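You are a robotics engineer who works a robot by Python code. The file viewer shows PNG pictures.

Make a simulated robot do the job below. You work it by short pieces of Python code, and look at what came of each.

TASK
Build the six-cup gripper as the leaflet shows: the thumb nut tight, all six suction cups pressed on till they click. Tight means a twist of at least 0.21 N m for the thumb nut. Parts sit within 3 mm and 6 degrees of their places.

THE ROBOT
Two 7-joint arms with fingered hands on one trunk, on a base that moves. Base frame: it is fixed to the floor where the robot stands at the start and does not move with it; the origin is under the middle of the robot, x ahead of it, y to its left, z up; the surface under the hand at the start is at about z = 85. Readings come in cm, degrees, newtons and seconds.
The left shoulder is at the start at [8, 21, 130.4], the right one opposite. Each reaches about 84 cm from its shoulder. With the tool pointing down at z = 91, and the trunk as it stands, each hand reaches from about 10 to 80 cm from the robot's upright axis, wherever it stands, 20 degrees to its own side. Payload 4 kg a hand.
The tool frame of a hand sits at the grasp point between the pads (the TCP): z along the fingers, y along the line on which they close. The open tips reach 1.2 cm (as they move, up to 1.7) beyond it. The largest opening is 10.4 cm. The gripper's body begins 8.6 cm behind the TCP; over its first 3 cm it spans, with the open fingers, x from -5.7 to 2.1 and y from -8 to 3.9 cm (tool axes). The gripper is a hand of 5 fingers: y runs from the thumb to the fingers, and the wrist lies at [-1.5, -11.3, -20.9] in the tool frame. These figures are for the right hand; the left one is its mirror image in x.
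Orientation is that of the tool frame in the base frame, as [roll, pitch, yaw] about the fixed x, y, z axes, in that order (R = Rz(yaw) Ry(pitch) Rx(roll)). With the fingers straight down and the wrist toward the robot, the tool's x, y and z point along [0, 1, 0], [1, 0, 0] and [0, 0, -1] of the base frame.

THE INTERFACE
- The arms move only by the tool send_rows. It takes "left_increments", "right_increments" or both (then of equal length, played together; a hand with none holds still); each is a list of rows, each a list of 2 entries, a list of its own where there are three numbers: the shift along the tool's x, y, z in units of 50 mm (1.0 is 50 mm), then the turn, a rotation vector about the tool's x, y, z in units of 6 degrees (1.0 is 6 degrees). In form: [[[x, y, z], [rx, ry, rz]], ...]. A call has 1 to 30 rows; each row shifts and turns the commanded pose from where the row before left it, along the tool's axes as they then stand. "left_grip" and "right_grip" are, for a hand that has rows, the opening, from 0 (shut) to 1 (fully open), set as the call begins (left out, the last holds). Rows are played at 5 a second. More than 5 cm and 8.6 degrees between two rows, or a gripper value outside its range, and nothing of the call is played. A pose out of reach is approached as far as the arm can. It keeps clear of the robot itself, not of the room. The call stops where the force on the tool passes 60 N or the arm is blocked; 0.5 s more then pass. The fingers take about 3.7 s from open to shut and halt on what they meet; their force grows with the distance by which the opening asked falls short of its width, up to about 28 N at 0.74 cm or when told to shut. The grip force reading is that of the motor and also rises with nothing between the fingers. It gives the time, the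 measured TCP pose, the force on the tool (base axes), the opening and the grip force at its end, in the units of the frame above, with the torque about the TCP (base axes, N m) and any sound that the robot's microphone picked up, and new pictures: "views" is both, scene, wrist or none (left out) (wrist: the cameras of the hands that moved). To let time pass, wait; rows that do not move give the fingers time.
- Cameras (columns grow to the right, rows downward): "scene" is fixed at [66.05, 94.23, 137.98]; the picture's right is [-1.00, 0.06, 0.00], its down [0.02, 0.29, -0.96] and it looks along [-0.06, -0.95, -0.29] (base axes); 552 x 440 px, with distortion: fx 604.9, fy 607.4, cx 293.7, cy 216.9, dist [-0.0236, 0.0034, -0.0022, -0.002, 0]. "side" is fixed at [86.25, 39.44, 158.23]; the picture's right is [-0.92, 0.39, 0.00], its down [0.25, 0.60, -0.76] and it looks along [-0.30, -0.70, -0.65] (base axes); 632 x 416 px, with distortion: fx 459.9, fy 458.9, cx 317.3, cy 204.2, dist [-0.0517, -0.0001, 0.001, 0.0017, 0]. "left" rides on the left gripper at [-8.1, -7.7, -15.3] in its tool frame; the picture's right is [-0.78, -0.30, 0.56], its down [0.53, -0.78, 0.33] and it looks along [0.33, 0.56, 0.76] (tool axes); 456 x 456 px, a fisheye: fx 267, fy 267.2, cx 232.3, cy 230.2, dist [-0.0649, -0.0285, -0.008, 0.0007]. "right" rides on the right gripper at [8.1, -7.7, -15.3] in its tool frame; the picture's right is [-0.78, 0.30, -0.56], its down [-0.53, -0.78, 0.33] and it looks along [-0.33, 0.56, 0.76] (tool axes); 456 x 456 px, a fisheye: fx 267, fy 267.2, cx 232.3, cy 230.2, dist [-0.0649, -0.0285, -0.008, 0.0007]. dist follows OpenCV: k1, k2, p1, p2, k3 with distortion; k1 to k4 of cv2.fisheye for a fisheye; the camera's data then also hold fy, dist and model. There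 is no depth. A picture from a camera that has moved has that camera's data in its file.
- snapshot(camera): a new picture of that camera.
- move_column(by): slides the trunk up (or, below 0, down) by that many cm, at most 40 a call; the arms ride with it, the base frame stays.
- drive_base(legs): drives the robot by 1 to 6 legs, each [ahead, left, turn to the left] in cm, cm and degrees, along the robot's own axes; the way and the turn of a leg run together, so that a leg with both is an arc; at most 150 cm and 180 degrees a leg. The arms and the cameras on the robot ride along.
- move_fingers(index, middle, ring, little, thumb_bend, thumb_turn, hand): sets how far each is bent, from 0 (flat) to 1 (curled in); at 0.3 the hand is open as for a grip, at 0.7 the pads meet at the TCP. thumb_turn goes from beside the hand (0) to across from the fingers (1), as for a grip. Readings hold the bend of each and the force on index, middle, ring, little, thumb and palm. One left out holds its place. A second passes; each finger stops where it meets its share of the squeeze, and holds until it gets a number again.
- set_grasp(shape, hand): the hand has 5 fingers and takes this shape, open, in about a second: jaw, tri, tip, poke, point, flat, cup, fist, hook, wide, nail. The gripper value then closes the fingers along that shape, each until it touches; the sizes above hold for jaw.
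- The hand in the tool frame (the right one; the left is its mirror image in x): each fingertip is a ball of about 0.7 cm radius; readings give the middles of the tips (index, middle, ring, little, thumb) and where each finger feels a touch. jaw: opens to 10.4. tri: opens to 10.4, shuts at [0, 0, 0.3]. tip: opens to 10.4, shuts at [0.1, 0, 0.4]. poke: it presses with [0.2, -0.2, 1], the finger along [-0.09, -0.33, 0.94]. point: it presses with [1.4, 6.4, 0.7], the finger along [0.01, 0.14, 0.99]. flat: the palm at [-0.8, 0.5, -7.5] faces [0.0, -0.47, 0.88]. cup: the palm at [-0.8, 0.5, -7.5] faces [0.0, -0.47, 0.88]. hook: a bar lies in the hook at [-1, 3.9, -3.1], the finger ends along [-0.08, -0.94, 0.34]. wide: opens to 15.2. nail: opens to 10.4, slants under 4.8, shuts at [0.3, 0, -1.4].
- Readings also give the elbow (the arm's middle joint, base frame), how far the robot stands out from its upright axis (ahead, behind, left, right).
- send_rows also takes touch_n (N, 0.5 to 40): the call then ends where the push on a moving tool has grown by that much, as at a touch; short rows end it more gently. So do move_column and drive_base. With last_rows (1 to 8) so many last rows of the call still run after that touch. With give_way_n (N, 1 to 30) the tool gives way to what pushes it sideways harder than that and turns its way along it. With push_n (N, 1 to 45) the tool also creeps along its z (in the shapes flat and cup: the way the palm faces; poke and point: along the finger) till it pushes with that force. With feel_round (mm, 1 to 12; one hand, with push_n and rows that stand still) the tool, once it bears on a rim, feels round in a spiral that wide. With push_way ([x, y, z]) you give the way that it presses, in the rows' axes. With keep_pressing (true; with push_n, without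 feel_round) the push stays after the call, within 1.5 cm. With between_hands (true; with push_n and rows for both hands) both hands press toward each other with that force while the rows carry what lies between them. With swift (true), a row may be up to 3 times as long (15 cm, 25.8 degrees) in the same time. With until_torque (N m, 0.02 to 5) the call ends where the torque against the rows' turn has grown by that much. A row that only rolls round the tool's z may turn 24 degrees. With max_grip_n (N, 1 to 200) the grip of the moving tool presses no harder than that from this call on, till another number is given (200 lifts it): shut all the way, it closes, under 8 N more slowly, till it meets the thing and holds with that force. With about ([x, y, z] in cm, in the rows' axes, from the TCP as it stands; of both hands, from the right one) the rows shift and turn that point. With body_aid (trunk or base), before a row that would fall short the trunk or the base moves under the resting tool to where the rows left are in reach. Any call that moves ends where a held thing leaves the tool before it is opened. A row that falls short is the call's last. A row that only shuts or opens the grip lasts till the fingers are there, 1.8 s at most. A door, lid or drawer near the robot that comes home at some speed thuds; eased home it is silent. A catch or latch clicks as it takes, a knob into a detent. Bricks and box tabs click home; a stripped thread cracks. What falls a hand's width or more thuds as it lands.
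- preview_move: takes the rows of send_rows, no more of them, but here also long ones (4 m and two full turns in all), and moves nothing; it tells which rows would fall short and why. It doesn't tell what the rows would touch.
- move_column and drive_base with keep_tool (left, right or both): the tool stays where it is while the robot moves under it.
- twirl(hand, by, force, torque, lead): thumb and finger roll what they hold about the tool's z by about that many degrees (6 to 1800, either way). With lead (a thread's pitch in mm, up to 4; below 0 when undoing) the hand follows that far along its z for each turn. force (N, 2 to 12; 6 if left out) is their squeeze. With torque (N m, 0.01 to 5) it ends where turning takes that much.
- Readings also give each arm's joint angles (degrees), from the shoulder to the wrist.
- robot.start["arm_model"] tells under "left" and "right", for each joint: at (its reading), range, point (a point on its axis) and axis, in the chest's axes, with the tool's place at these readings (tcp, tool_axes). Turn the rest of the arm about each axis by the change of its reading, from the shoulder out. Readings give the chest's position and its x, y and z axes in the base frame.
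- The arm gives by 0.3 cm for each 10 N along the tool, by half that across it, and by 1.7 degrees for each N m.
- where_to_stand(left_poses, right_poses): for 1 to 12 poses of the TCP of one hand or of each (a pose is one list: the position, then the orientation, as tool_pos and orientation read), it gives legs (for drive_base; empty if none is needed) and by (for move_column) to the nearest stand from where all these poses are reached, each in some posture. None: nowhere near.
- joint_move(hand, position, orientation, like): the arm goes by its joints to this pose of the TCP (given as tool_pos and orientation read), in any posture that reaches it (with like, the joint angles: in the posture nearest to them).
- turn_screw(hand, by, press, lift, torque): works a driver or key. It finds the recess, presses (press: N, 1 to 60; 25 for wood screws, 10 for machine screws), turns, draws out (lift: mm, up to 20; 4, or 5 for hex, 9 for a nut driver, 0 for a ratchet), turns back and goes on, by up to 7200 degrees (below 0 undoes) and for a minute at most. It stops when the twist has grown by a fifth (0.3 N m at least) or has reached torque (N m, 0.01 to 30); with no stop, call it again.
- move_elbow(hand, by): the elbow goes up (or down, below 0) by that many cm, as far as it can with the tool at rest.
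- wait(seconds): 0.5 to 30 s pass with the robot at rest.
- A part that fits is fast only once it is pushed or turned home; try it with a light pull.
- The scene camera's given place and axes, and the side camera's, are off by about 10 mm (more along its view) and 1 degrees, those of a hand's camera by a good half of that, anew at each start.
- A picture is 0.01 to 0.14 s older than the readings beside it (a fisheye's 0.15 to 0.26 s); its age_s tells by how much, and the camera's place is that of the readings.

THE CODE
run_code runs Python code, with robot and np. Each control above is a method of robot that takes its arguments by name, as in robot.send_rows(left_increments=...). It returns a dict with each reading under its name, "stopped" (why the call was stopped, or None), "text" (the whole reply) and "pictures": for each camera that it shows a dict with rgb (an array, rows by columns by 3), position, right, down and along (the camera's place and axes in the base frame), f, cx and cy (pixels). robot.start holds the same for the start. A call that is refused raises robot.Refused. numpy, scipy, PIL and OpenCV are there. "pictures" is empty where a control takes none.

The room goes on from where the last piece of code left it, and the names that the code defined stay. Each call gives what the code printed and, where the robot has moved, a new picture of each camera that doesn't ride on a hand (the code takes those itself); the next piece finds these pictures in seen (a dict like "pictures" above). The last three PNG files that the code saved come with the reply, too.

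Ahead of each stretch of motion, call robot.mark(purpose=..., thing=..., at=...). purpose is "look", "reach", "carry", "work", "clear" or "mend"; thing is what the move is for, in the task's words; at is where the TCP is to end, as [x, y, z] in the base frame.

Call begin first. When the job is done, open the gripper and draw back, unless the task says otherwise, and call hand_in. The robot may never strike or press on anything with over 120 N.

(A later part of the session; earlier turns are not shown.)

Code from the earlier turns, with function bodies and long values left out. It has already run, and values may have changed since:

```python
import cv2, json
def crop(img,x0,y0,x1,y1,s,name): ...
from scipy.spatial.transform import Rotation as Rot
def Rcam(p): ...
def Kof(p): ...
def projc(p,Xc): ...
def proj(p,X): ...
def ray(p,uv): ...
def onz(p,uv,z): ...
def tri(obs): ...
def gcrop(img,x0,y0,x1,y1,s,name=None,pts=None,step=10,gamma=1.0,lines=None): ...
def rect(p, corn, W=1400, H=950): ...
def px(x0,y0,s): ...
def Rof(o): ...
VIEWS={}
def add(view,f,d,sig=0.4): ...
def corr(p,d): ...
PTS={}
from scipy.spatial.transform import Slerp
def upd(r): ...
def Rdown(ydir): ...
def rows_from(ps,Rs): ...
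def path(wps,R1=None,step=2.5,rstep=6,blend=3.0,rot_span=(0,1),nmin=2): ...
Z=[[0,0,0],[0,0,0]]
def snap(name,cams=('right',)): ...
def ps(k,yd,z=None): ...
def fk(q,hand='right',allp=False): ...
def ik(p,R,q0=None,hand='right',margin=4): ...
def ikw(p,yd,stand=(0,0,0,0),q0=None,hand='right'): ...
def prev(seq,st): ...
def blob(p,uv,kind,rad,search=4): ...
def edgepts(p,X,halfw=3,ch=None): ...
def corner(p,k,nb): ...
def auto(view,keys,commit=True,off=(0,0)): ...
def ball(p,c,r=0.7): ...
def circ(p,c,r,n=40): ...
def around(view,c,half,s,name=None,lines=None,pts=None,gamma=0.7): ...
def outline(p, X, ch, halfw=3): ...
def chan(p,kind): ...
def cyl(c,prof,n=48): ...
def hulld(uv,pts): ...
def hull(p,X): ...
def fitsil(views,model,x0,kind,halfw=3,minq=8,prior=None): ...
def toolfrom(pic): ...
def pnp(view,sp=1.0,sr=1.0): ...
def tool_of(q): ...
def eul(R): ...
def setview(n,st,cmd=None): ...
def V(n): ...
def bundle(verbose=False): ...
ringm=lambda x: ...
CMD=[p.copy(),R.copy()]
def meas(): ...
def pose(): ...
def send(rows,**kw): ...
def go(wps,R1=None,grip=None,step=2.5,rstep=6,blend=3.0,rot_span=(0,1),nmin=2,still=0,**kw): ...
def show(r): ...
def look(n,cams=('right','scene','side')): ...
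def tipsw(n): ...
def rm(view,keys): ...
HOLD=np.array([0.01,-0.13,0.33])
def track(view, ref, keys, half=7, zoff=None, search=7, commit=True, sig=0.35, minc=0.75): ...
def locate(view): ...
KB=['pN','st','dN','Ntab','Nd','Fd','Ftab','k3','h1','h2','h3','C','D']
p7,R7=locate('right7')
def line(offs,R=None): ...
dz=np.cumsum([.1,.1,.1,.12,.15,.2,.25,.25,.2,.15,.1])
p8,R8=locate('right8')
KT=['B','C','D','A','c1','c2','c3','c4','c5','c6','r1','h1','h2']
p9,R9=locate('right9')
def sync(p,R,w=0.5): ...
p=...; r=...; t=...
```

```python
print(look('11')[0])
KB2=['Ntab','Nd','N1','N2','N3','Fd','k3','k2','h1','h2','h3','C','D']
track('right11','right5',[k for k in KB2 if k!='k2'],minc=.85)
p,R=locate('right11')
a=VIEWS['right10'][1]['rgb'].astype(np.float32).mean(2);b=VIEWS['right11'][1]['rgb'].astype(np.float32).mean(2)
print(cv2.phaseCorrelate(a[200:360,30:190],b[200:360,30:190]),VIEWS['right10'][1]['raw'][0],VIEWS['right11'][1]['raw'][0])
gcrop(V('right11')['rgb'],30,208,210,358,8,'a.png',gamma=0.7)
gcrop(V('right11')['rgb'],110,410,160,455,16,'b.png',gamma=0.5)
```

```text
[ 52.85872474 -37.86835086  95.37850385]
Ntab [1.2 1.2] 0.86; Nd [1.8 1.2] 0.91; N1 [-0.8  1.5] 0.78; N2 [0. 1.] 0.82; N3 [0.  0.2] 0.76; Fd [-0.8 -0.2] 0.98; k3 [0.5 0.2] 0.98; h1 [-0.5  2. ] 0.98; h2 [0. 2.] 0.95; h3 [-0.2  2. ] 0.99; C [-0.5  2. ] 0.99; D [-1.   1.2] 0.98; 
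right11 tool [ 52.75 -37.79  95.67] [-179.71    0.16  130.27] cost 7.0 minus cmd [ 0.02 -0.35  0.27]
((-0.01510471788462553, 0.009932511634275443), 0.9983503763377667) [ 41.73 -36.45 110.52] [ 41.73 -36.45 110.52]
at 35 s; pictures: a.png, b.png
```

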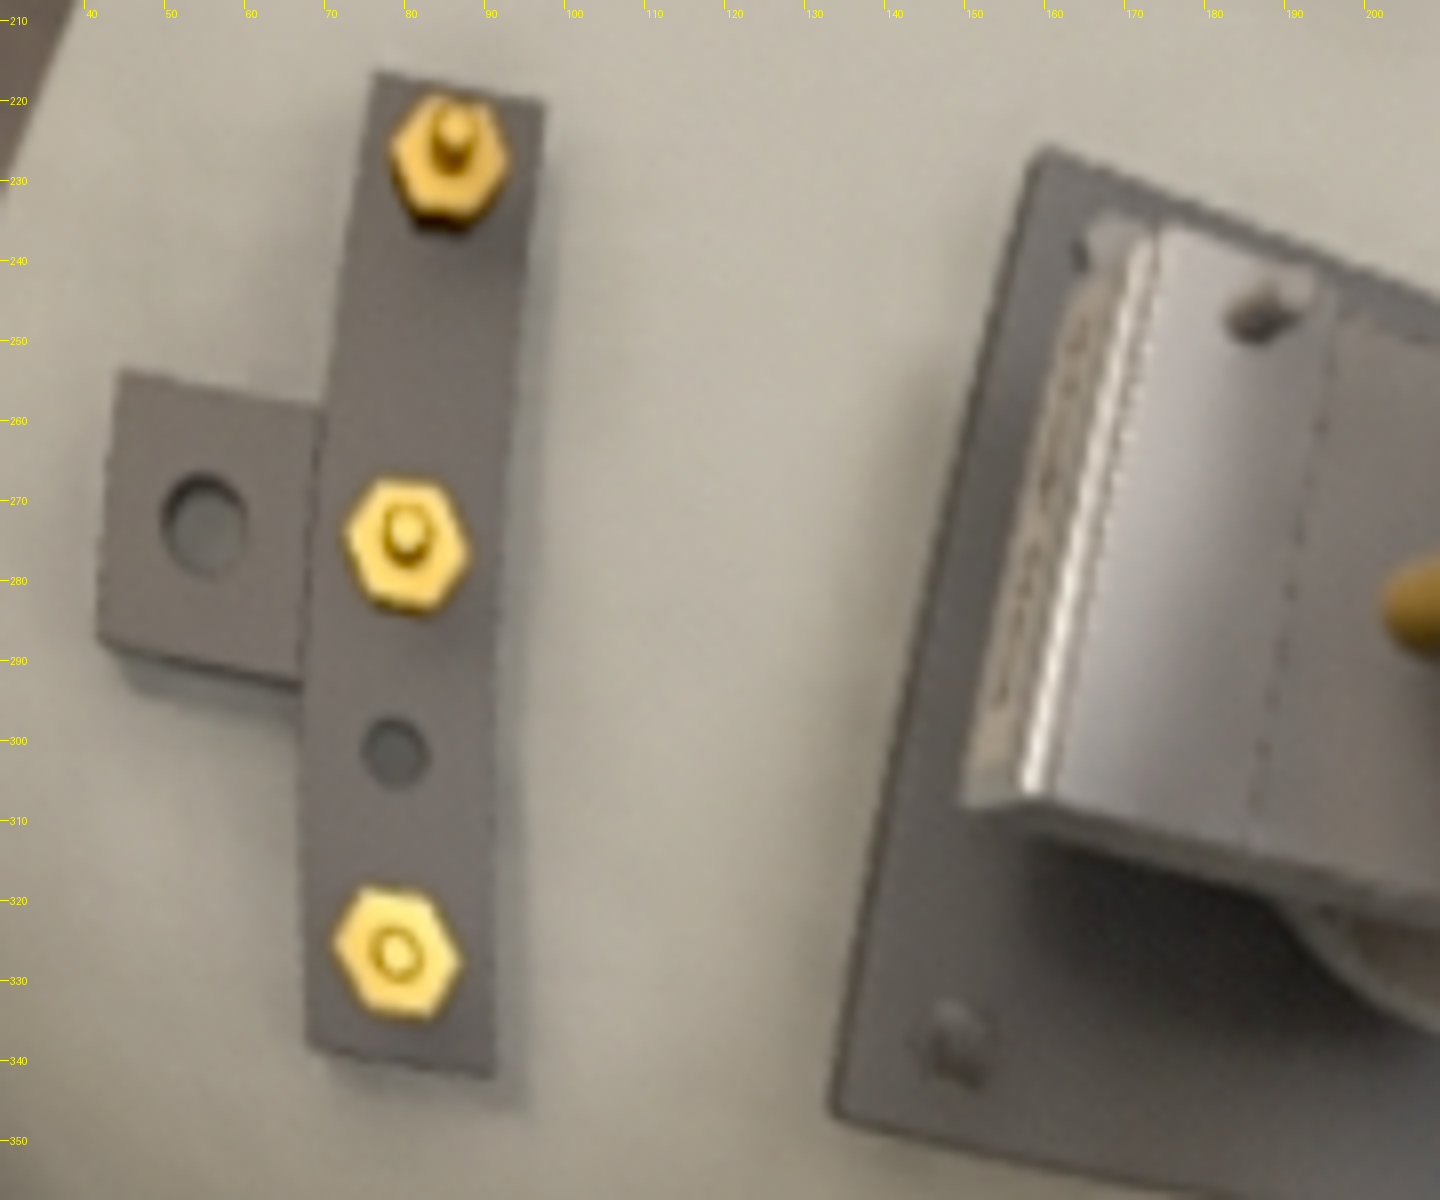

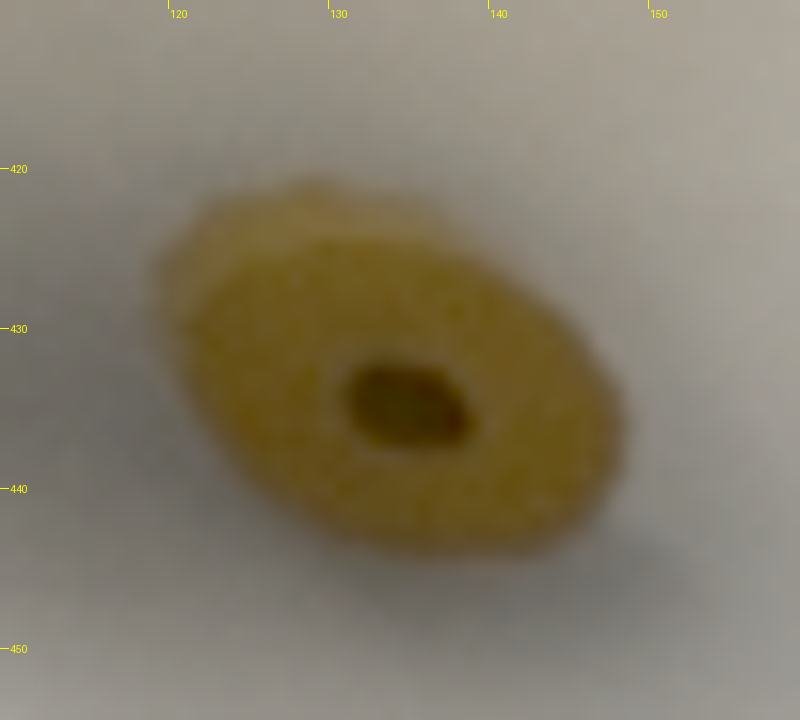

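```python
rm('right10',list(PTS)); rm('right11',['Ntab','Nd','k3'])
add('right11',px(30,208,8),dict(Ntab=(206,524),Nd=(395,752),N1=(455,127),N2=(407,529),N3=(397,955),k3=(831,1113),k2=(1045,147)),0.3)
add('right11',px(30,208,8),dict(dN=(1295,288),dNb=(1250,320)),0.7)
add('right11',px(110,410,16),dict(nut=(409,406)),0.4)
add('right11',px(196,238,12),dict(pNb=(143,558),st=(812,585)),0.7)
for v in ['right6','right7','right8']: rm(v,list(PTS))
bundle(['pF','pN','st','pFb','dN','dNb','Ntab','Nd','N1','N2','N3','Ftab','Fd','F1','F2','F3','nut'])
p,R=tool_of(V('right11')); print(p.round(2),eul(R))
def intool(view,uv,z):
    p,R=tool_of(V(view)); q=V(view); o=R.T@(q['position']-p); v=R.T@ray(q,uv)[0]; return o+v*(z-o[2])/v[2]
HOLD=intool('right11',px(196,238,12)(432,462),0.22)+[0,0,.15]; print('HOLD',HOLD.round(2),'err',(p+R@HOLD-PTS['pN']).round(2))
print('scene pred',proj(V('scene11'),p+R@HOLD+[0,0,.15]),'seen',px(292,189,18)(548,584))
CMD[0]=CMD[0]+[.05,-.22,.1]
t=PTS['pN']+[0,0,0.35]-Rdown(40)@HOLD
r=go([t],step=0.5,still=1); show(r)
print(look('12')[0],t)
track('right12','right11',KB2+['nut','dNb'],minc=.85)
p,R=locate('right12'); err=p+R@HOLD-PTS['pN']; print('hole - post',err.round(2))
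around('right12',p,40,12,'a.png',lines=[circ(V('right12'),PTS[k],.42) for k in('pN','pNb')]+[circ(V('right12'),p+R@HOLD+[0,0,.15],.5)])
around('scene12',p,30,18,'b.png')
```

```text
cost 55.7 577 []
right cal [-0.16  0.24  0.47  0.14 -0.1  -0.06] [0.05 0.05 0.08 0.1  0.09 0.1 ]
pF [ 57.49 -41.12  94.21] [0.08 0.08 0.1 ]
pN [ 52.67 -37.55  94.21] [0.08 0.07 0.1 ]
st [ 55.08 -39.33  95.29] [0.08 0.07 0.1 ]
pFb [ 57.49 -41.11  91.95] [0.08 0.08 0.1 ]
dN [ 51.89 -34.25  93.39] [0.08 0.07 0.1 ]
dNb [ 51.88 -34.26  92.34] [0.08 0.07 0.12]
Ntab [ 41.35 -31.9   86.1 ] [0.08 0.08 0.1 ]
Nd [ 42.76 -34.99  86.1 ] [0.08 0.08 0.1 ]
N1 [ 45.59 -28.93  88.14] [0.08 0.07 0.1 ]
N2 [ 43.7  -32.98  88.14] [0.08 0.08 0.1 ]
N3 [ 41.8  -37.04  88.14] [0.09 0.08 0.1 ]
Ftab [ 63.51 -58.18  86.1 ] [0.12 0.13 0.1 ]
Fd [ 63.42 -54.78  86.1 ] [0.11 0.11 0.1 ]
F1 [ 58.52 -59.21  88.14] [0.12 0.13 0.1 ]
F2 [ 61.82 -56.23  88.14] [0.12 0.12 0.1 ]
F3 [ 65.05 -53.19  88.14] [0.12 0.11 0.1 ]
nut [ 40.74 -49.    86.47] [0.11 0.14 0.16]
[ 52.78 -37.78  95.63] [-179.65    0.18  130.26]
HOLD [0.25 0.05 0.37] err [-0.01 -0.01  1.04]
scene pred [[322.08317357 220.09329315]] seen [321.94444444 220.94444444]
meas-cmd [ 0.12 -0.17  0.07] [-0.41  0.18  0.4 ]
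time: 35.8 | tool_pos: [52.9, -37.95, 95.0] | orientation: [-179.6, 0.2, 130.4] | contact_force: [0.4, -0.4, 0.2] | wrist_torque: [0.01, -0.03, -0.02] | width: 2.09 | grasp_force: 3.3 | finger forces: [3.1, 0.1, 0.0, 0.0, 3.1, 0.0] | fingertips: [[0.0, 1.71, 0.37], [-0.78, -0.24, -5.45], [-2.52, -0.55, -6.19], [-3.63, -0.68, -6.76], [-0.03, -1.92, 0.26]] | touch: [[0.16, 1.16, 0.4], -, -, -, [0.19, -1.31, 0.24]] | joint angles: [62.2, 12.7, -0.8, 104.3, 38.4, -106.8, -67.5]
[ 52.86797409 -37.93109556  94.95672821] [ 52.7834304  -37.77812402  94.93086349]
Ntab [0.2 1. ] 0.98; Nd [0.2 1. ] 0.99; N1 [0.2 1.5] 0.98; N2 [0.2 1.2] 0.98; N3 [0.5 0.8] 0.99; Fd [-0.8  0.2] 0.99; k3 [0.  0.5] 1.0; k2 [0. 1.] 0.99; h1 [-0.5  1. ] 0.99; h2 [-0.8  1. ] 0.96; h3 [-0.5  1. ] 1.0; C [-0.5  0.8] 0.99; D [-0.5  0.8] 1.0; nut [0.2 0. ] 0.97; dNb [0.  1.8] 0.98; 
right12 tool [ 52.86 -37.86  95.09] [-179.66    0.29  130.22] cost 3.7 minus cmd [ 0.07 -0.08  0.16]
hole - post [ 0.07 -0.08  0.51]
right12 crop x0,y0,s 196 238 12
scene12 crop x0,y0,s 291 191 18
at 36 s; pictures: scene, side, a.png, b.png
```

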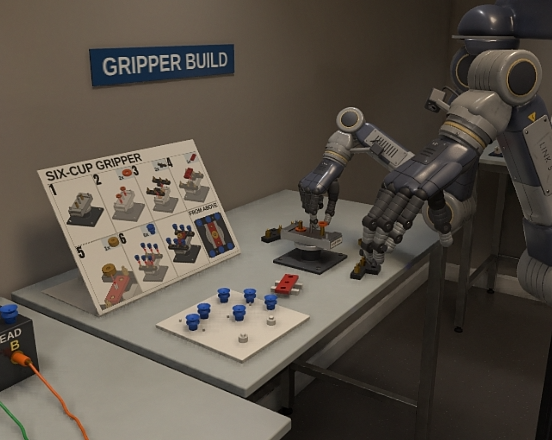

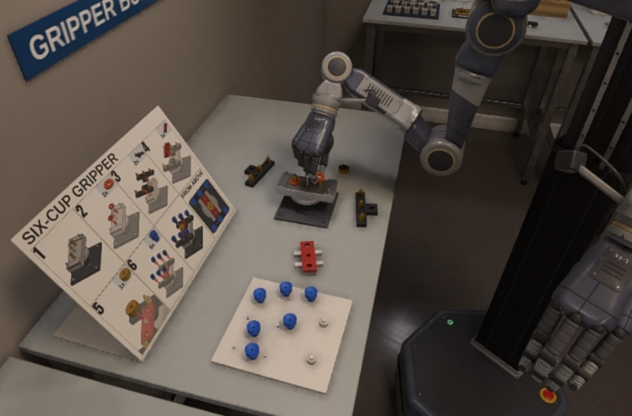

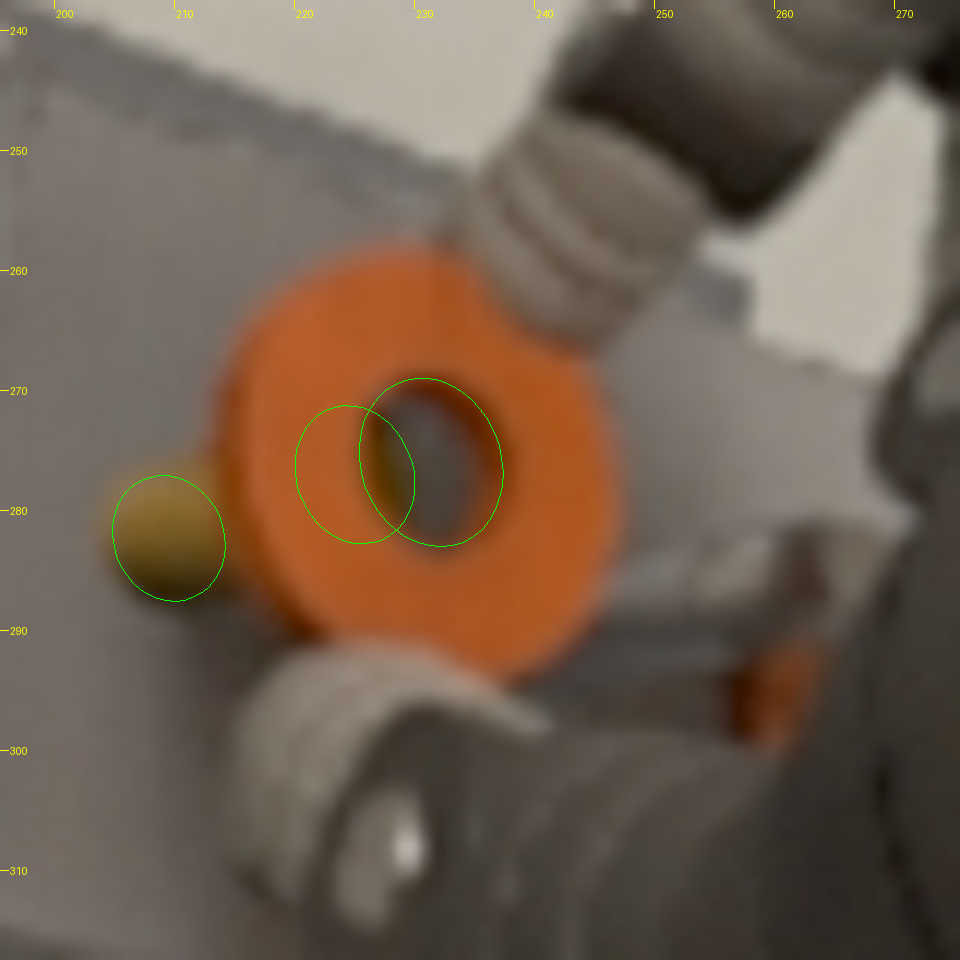

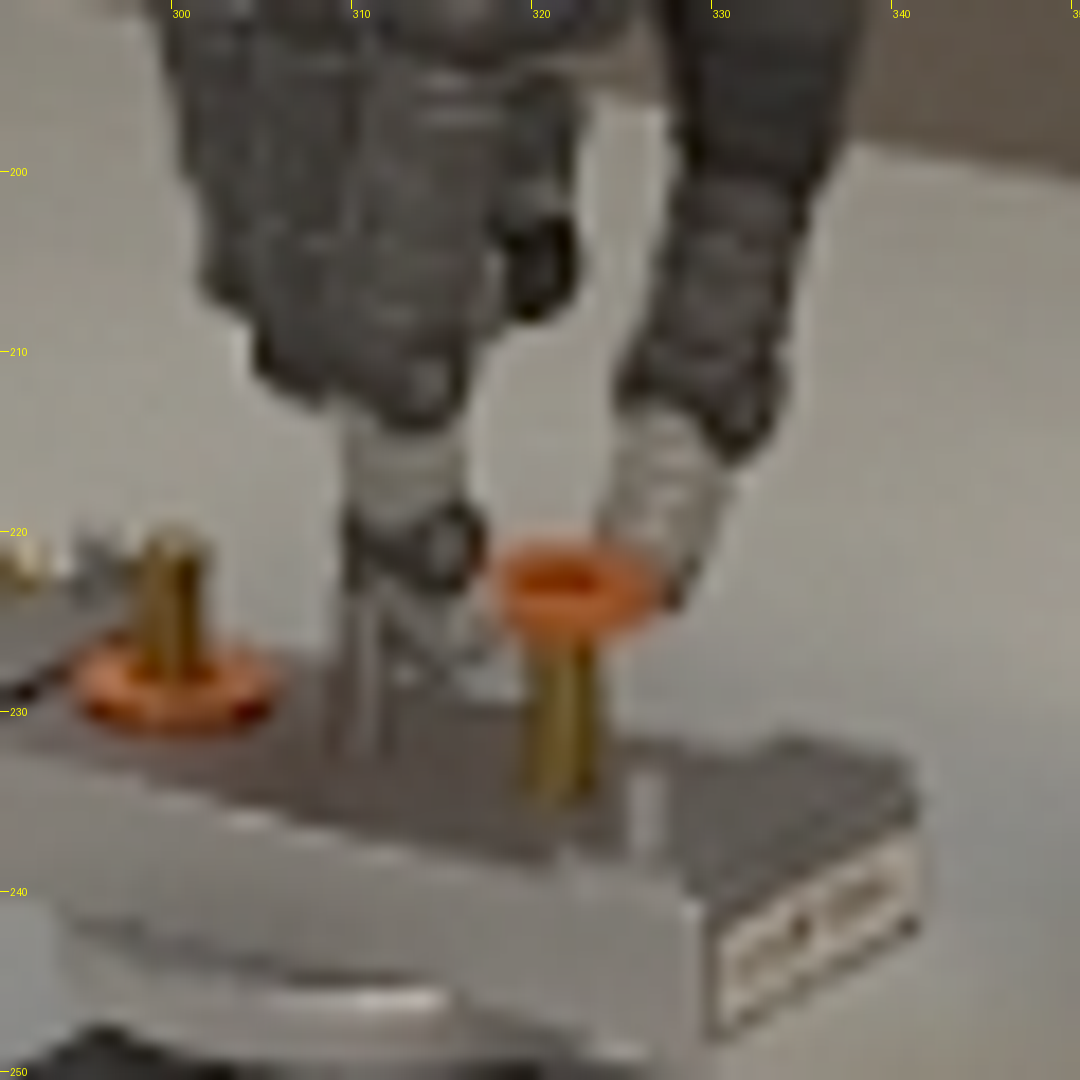

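```python
CMD[0]=p.copy()
dz=np.cumsum([.1,.1,.1,.1,.1,.12,.15,.2,.25,.25,.2,.15,.1])
r=send(line([[-.12,.08,-d] for d in dz]),touch_n=3); show(r)
print(look('13')[0])
track('right13','right11',KB2+['nut','dNb'],minc=.85); p,R=locate('right13')
around('right13',p,40,12,'a.png'); around('scene13',p,25,20,'b.png')
```

```text
time: 39.2 | tool_pos: [52.74, -37.92, 93.15] | orientation: [-179.6, 0.2, 130.4] | contact_force: [-0.1, 0.5, -1.0] | wrist_torque: [-0.01, 0.02, -0.01] | width: 2.19 | grasp_force: 5.6 | finger forces: [5.2, 0.0, 0.1, 0.1, 4.7, 0.0] | fingertips: [[0.06, 1.59, 0.34], [-0.84, -0.17, -5.85], [-2.43, -0.34, -6.41], [-3.64, -0.59, -7.05], [-0.1, -1.79, 0.25]] | touch: [[0.14, 1.25, 0.4], -, -, -, [0.07, -1.34, 0.32]] | joint angles: [62.1, 10.6, -0.8, 102.9, 37.8, -104.0, -69.7] | stopped in row 13 (right hand): the force on the tool changed by as much as was asked; the commanded pose now lies on the row's line, as far along as the tool got
[ 52.81716466 -37.82298802  93.08011267]
Ntab [0.8 1.5] 0.98; Nd [0.8 1.2] 0.98; N1 [0.5 1.8] 0.95; N2 [0.8 1.5] 0.98; N3 [1.  1.2] 0.98; Fd [-0.2  0. ] 0.99; k3 [0.8 0.8] 0.99; k2 [0.2 0.8] 0.99; h1 [0.  0.5] 0.98; h2 [-0.2  0.8] 0.96; h3 [0.  0.8] 0.99; C [0.  0.5] 0.99; D [0.  0.5] 0.99; dNb [1.2 1.8] 0.96; 
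right13 tool [ 52.78 -37.72  93.14] [-179.64    0.21  130.21] cost 5.2 minus cmd [ 0.04  0.2  -0.01]
right13 crop x0,y0,s 196 238 12
scene13 crop x0,y0,s 296 204 20
at 39 s; pictures: scene, side, a.png, b.png
```

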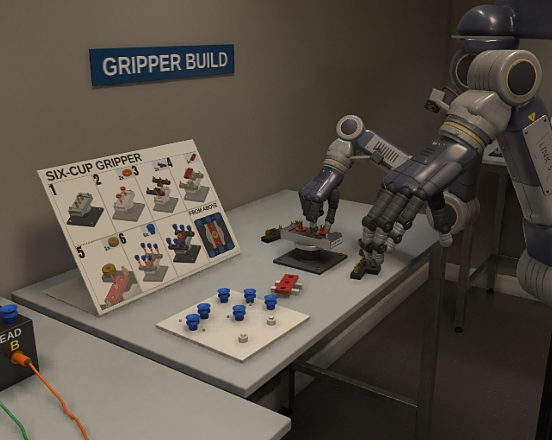

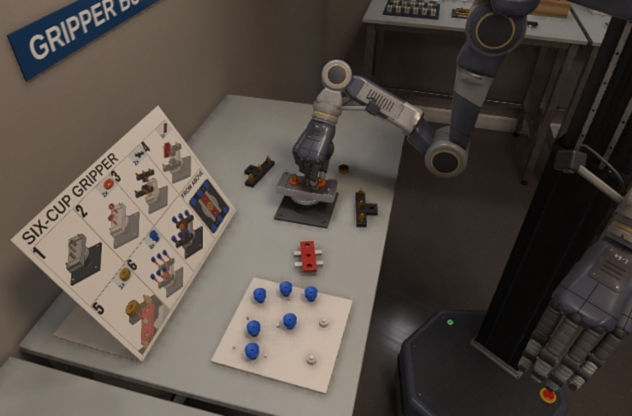

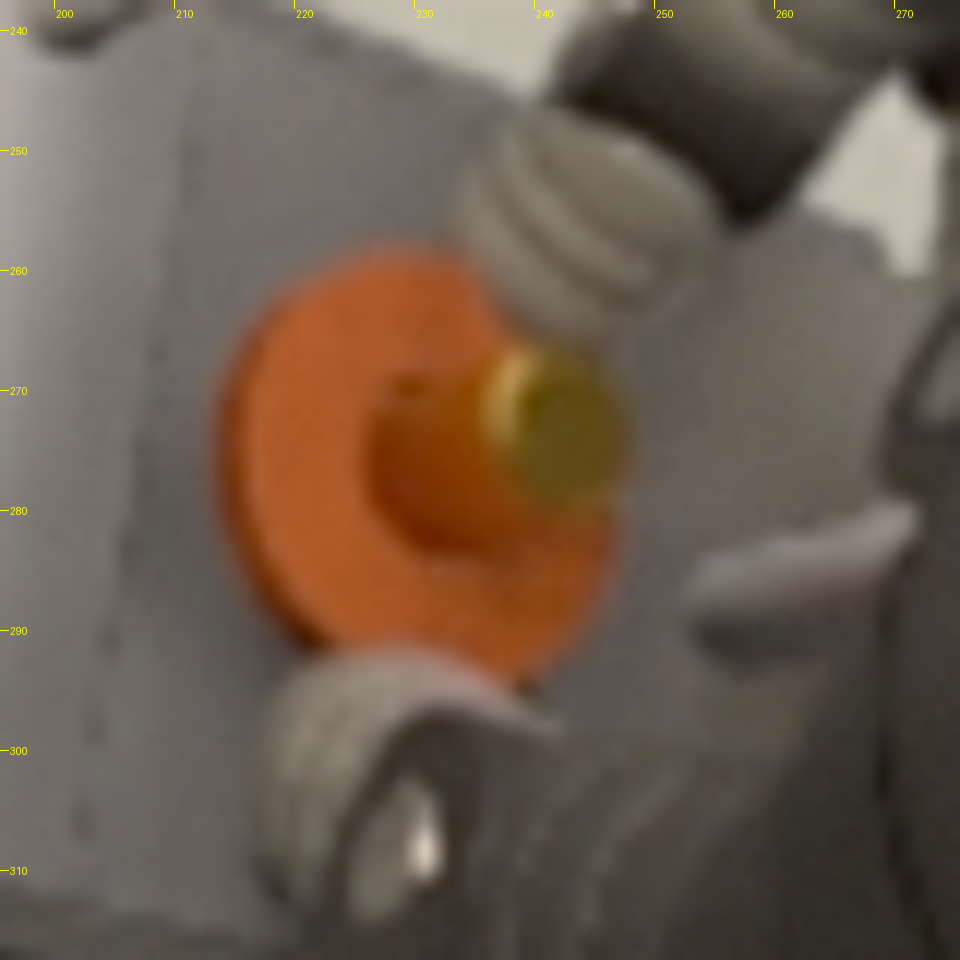

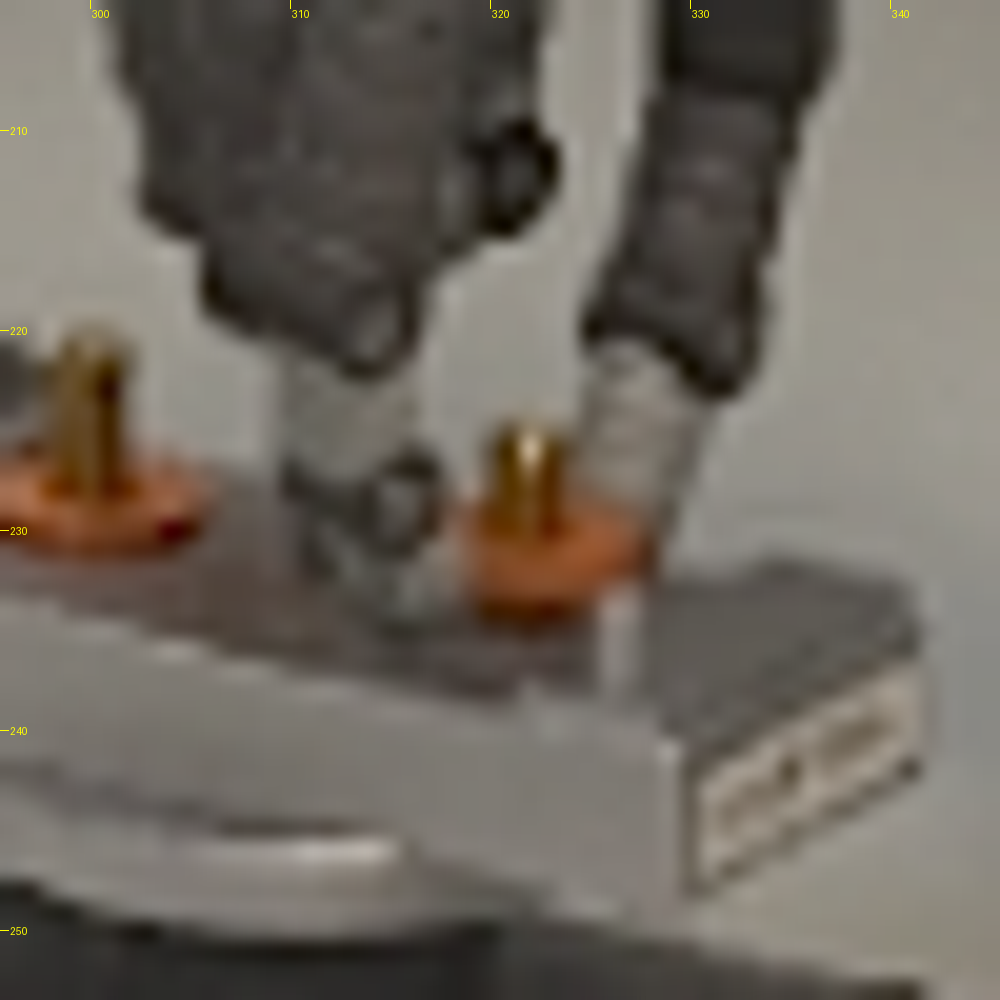

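```python
sync(p,R)
f=px(30,208,8); zt=PTS['Ntab'][2]
c=onz(V('right11'),[f(*a) for a in [(120,370),(98,638),(326,405),(303,683),(374,70),(546,100),(495,1075),(308,1044),(163,524),(249,524),(361,752),(430,752),(345,545),(470,548),(383,535),(432,535)]],zt)
d=PTS['N1']-PTS['N3']; aN=np.degrees(np.arctan2(d[1],d[0])); d=PTS['F3']-PTS['F1']; aF=np.degrees(np.arctan2(d[1],d[0])); d=PTS['pF']-PTS['pN']; aB=np.degrees(np.arctan2(d[1],d[0]))+90
print(aN,aF,aB)
print(((c-PTS['Ntab'])@Rdown(aN)).round(2))
for k in ['Nd','N1','N2','N3']: print(k,((PTS[k]-PTS['Ntab'])@Rdown(aN)).round(2))
for k in ['Fd','F1','F2','F3']: print(k,((PTS[k]-PTS['Ftab'])@Rdown(aF)).round(2))
print('dowel',((PTS['dN']-PTS['pN'])@Rdown(aB)).round(2))
# bar bottom corners
f1=px(255,208,11);f2=px(240,148,10)
for a,b in [((1048,775),(1168,792)),((1157,792),(1265,790))]: print(tri([(V('scene0'),f1(*a)),(V('side0'),f2(*b))]))
print(tri([(V('scene0'),f1(140,385)),(V('side0'),f2(128,396)),(V('right5'),px(175,345,11)(843,213))]))
print(tri([(V('side0'),f2(345,162)),(V('right5'),px(175,345,11)(430,1008)),(V('right0'),px(160,320,8)(1305,368))]))
seq=[(pose()[0]+[0,0,5],45),(PTS['Ntab']+[0,0,11],60),(PTS['Ntab'],65),(PTS['Ntab']+[0,0,11.5],60),(PTS['pF']+[0,0,3.6],53.5),(PTS['pF']+[0,0,-1],53.5),(PTS['pF']+[0,0,3.6],53.5),(PTS['Ftab']+[0,0,11],43),(PTS['Ftab'],43),(PTS['Ftab']+[0,0,11.5],43),(PTS['pN']+[0,0,3.6],53.5)]
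print(robot.preview_move(right_increments=rows_from([s[0] for s in seq],[Rdown(s[1]) for s in seq]))['text'])
```

```text
64.93394737869096 42.675208631453394 53.54326803740272
[[ 1.37  1.56  0.  ]
 [ 1.34 -1.55 -0.  ]
 [-1.43  1.63  0.  ]
 [-1.4  -1.59 -0.  ]
 [-1.41  5.76  0.  ]
 [-3.74  5.8   0.  ]
 [-3.75 -5.76 -0.  ]
 [-1.42 -5.73 -0.  ]
 [ 0.56 -0.1  -0.  ]
 [-0.58  0.1   0.  ]
 [-2.16 -2.25 -0.  ]
 [-3.02 -2.13 -0.  ]
 [-1.83  0.06  0.  ]
 [-3.4   0.27  0.  ]
 [-2.3   0.26  0.  ]
 [-2.92  0.35  0.  ]]
Nd [-2.58 -2.2  -0.  ]
N1 [-2.58  4.48 -2.04]
N2 [-2.58  0.01 -2.04]
N3 [-2.58 -4.46 -2.04]
Fd [2.56 2.24 0.  ]
F1 [ 2.62 -4.36 -2.04]
F2 [ 2.58  0.08 -2.04]
F3 [ 2.62  4.51 -2.04]
dowel [2.59 2.2  0.82]
(array([ 47.1461531 , -28.23714572,  84.96466513]), [array([ 0.1, -0. ]), array([-0.1,  0.1])])
(array([ 45.0281334 , -27.47453672,  84.90811059]), [array([ 0.2, -0.1]), array([-0.1,  0.1])])
(array([ 65.19132844, -51.60331388,  84.94567314]), [array([-0., -0.]), array([0.2, 0.2]), array([0.1, 0.1])])
(array([ 56.74887309, -59.29003361,  84.96620365]), [array([0.1, 0.1]), array([0.1, 0. ]), array([-0.1,  0.1])])
every row is in reach
right fingertips at the last pose, as now bent (base frame): [[53.6, -36.3, 97.5], [53.2, -38.3, 103.7], [54.4, -39.5, 104.4], [55.2, -40.3, 104.9], [51.7, -39.1, 97.6]]
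at 39 s; pictures: scene, side
```

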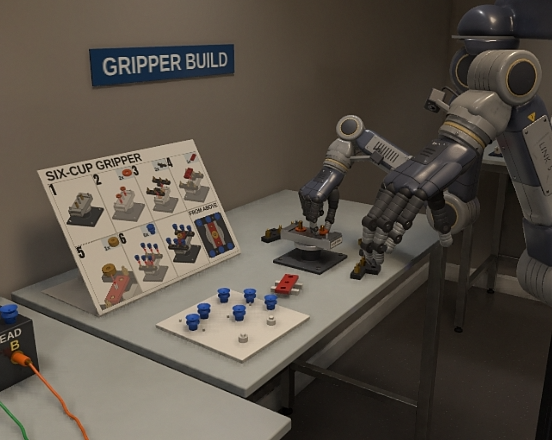

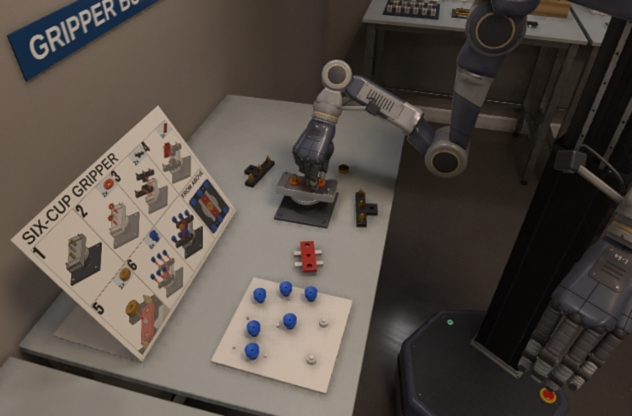

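```python
def path(wps,R1=None,step=2.5,rstep=6,blend=3.0,rot_span=(0,1),nmin=2):
    p0,R0=pose(); R1=R0 if R1 is None else R1
    W=[p0]+[np.array(w,float) for w in wps]; pts=[W[0]]
    for i in range(1,len(W)-1):
        a,b,c=W[i-1],W[i],W[i+1]; la=np.linalg.norm(b-a); lc=np.linalg.norm(c-b)
        bl=blend[i-1] if np.ndim(blend) else blend
        s=b+(a-b)/la*min(bl,la*.5); e=b+(c-b)/lc*min(bl,lc*.5)
        pts+=[(1-t)**2*s+2*t*(1-t)*b+t*t*e for t in np.linspace(0,1,15)]
    pts.append(W[-1]); pts=np.array(pts)
    L=np.r_[0,np.cumsum(np.linalg.norm(np.diff(pts,axis=0),axis=1)+1e-9)]
    ang=np.degrees(Rot.from_matrix(R0.T@R1).magnitude())
    n=int(min(29,max(nmin,np.ceil(1.5*L[-1]/step),np.ceil(1.5*ang/rstep/(rot_span[1]-rot_span[0])))))
    t=np.arange(1,n+1)/n; s=3*t*t-2*t**3
    ps=np.stack([np.interp(s*L[-1],L,pts[:,k]) for k in range(3)],1)
    sr=np.clip((s-rot_span[0])/(rot_span[1]-rot_span[0]),0,1)
    Rs=Slerp([0,1],Rot.from_matrix([R0,R1]))(sr).as_matrix()
    return rows_from(ps,Rs)
robot.mark(purpose='clear',thing='second orange seal ring',at=(pose()[0]+[0,0,4]).round(1).tolist())
r=send([Z],right_grip=0.36); 
p,R=pose(); HB=np.array([0.3,-0.08,-0.03]); tN=PTS['Ntab']-Rdown(aN)@HB
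robot.mark(purpose='reach',thing='first black cup bar',at=tN.round(1).tolist())
r=go([p+[0,0,4.5],tN+[0,0,10],tN+[0,0,2.0]],Rdown(aN),grip=0.45,step=2.4,blend=[2.2,4],rot_span=(.12,.9)); show(r)
print(look('14')[0],tN)
track('right14','right11',['Ntab','Nd','N1','N2','k3','k2','h1','h2','h3','C','D','B'],minc=.8); p,R=locate('right14')
gcrop(V('right14')['rgb'],0,0,456,456,2.5,'a.png',step=50,pts=proj(V('right14'),np.array(list(PTS.values()))))
def barlines(q,c,Rb,sg=1):
    # sg=+1: bar on the -x side
    o=np.array([[1.4,1.6],[1.4,-1.6],[-1.4,-1.6],[-1.4,-5.77],[-3.77,-5.77],[-3.77,5.77],[-1.4,5.77],[-1.4,1.6],[1.4,1.6]])*sg
    t=np.linspace(0,2*np.pi,24); e=np.c_[np.cos(t),np.sin(t),0*t]
    L=[np.c_[o,np.full(len(o),z)] for z in(0,1.17)]+[e*.57,e*.42+[-2.58*sg,-2.2*sg,0]]+[e*.27+[-2.58*sg,y,-2.04] for y in(-4.47,0,4.47)]
    return [proj(q,c+l@Rb.T) for l in L]
around('right14',PTS['Ntab'],70,9,'b.png',lines=barlines(V('right14'),PTS['Ntab'],Rdown(aN)))
around('scene14',PTS['st'],35,16,'c.png')
```

```text
meas-cmd [-0.06 -0.19  0.04] [-0.01  0.02  0.1 ]
meas-cmd [0.05 0.02 0.06] [ 0.27 -0.13 -0.33]
time: 46.2 | tool_pos: [41.71, -31.93, 88.13] | orientation: [179.7, 0.0, 154.6] | contact_force: [0.6, -0.5, 0.2] | wrist_torque: [0.0, 0.0, 0.01] | width: 4.54 | grasp_force: 0.1 | finger forces: [0.1, 0.0, 0.0, 0.1, 0.1, 0.0] | fingertips: [[0.1, 3.15, 0.33], [-0.9, -0.37, -4.7], [-2.52, -0.77, -5.47], [-3.6, -0.81, -6.19], [0.01, -3.08, 0.31]] | joint angles: [-0.2, 60.5, 124.0, 109.1, -42.4, -109.5, -169.5]
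[ 41.69617629 -31.95537799  88.07880621] [ 41.65983371 -31.95364554  86.06880688]
Ntab [4.2 7. ] 0.33; Nd [-7. -4.] 0.41; N1 [-6.8  3. ] 0.39; N2 [5.8 7. ] 0.23; k3 [-3.8  0.2] 0.92; k2 [-6.2 -2.2] 0.73; h1 [0.2 7. ] 0.45; h2 [5.  6.2] 0.55; h3 [-4.8  7. ] 0.57; C [-1.2  0.8] 0.93; D [-1.  5.] 0.24; B [-1.   1.5] 0.96; 
right14 tool [ 41.85 -31.95  88.32] [179.65   0.1  154.67] cost 6.2 minus cmd [0.19 0.   0.25]
right14 crop x0,y0,s 143 212 9
scene14 crop x0,y0,s 276 183 16
at 46 s; pictures: scene, side, a.png, b.png, c.png
```

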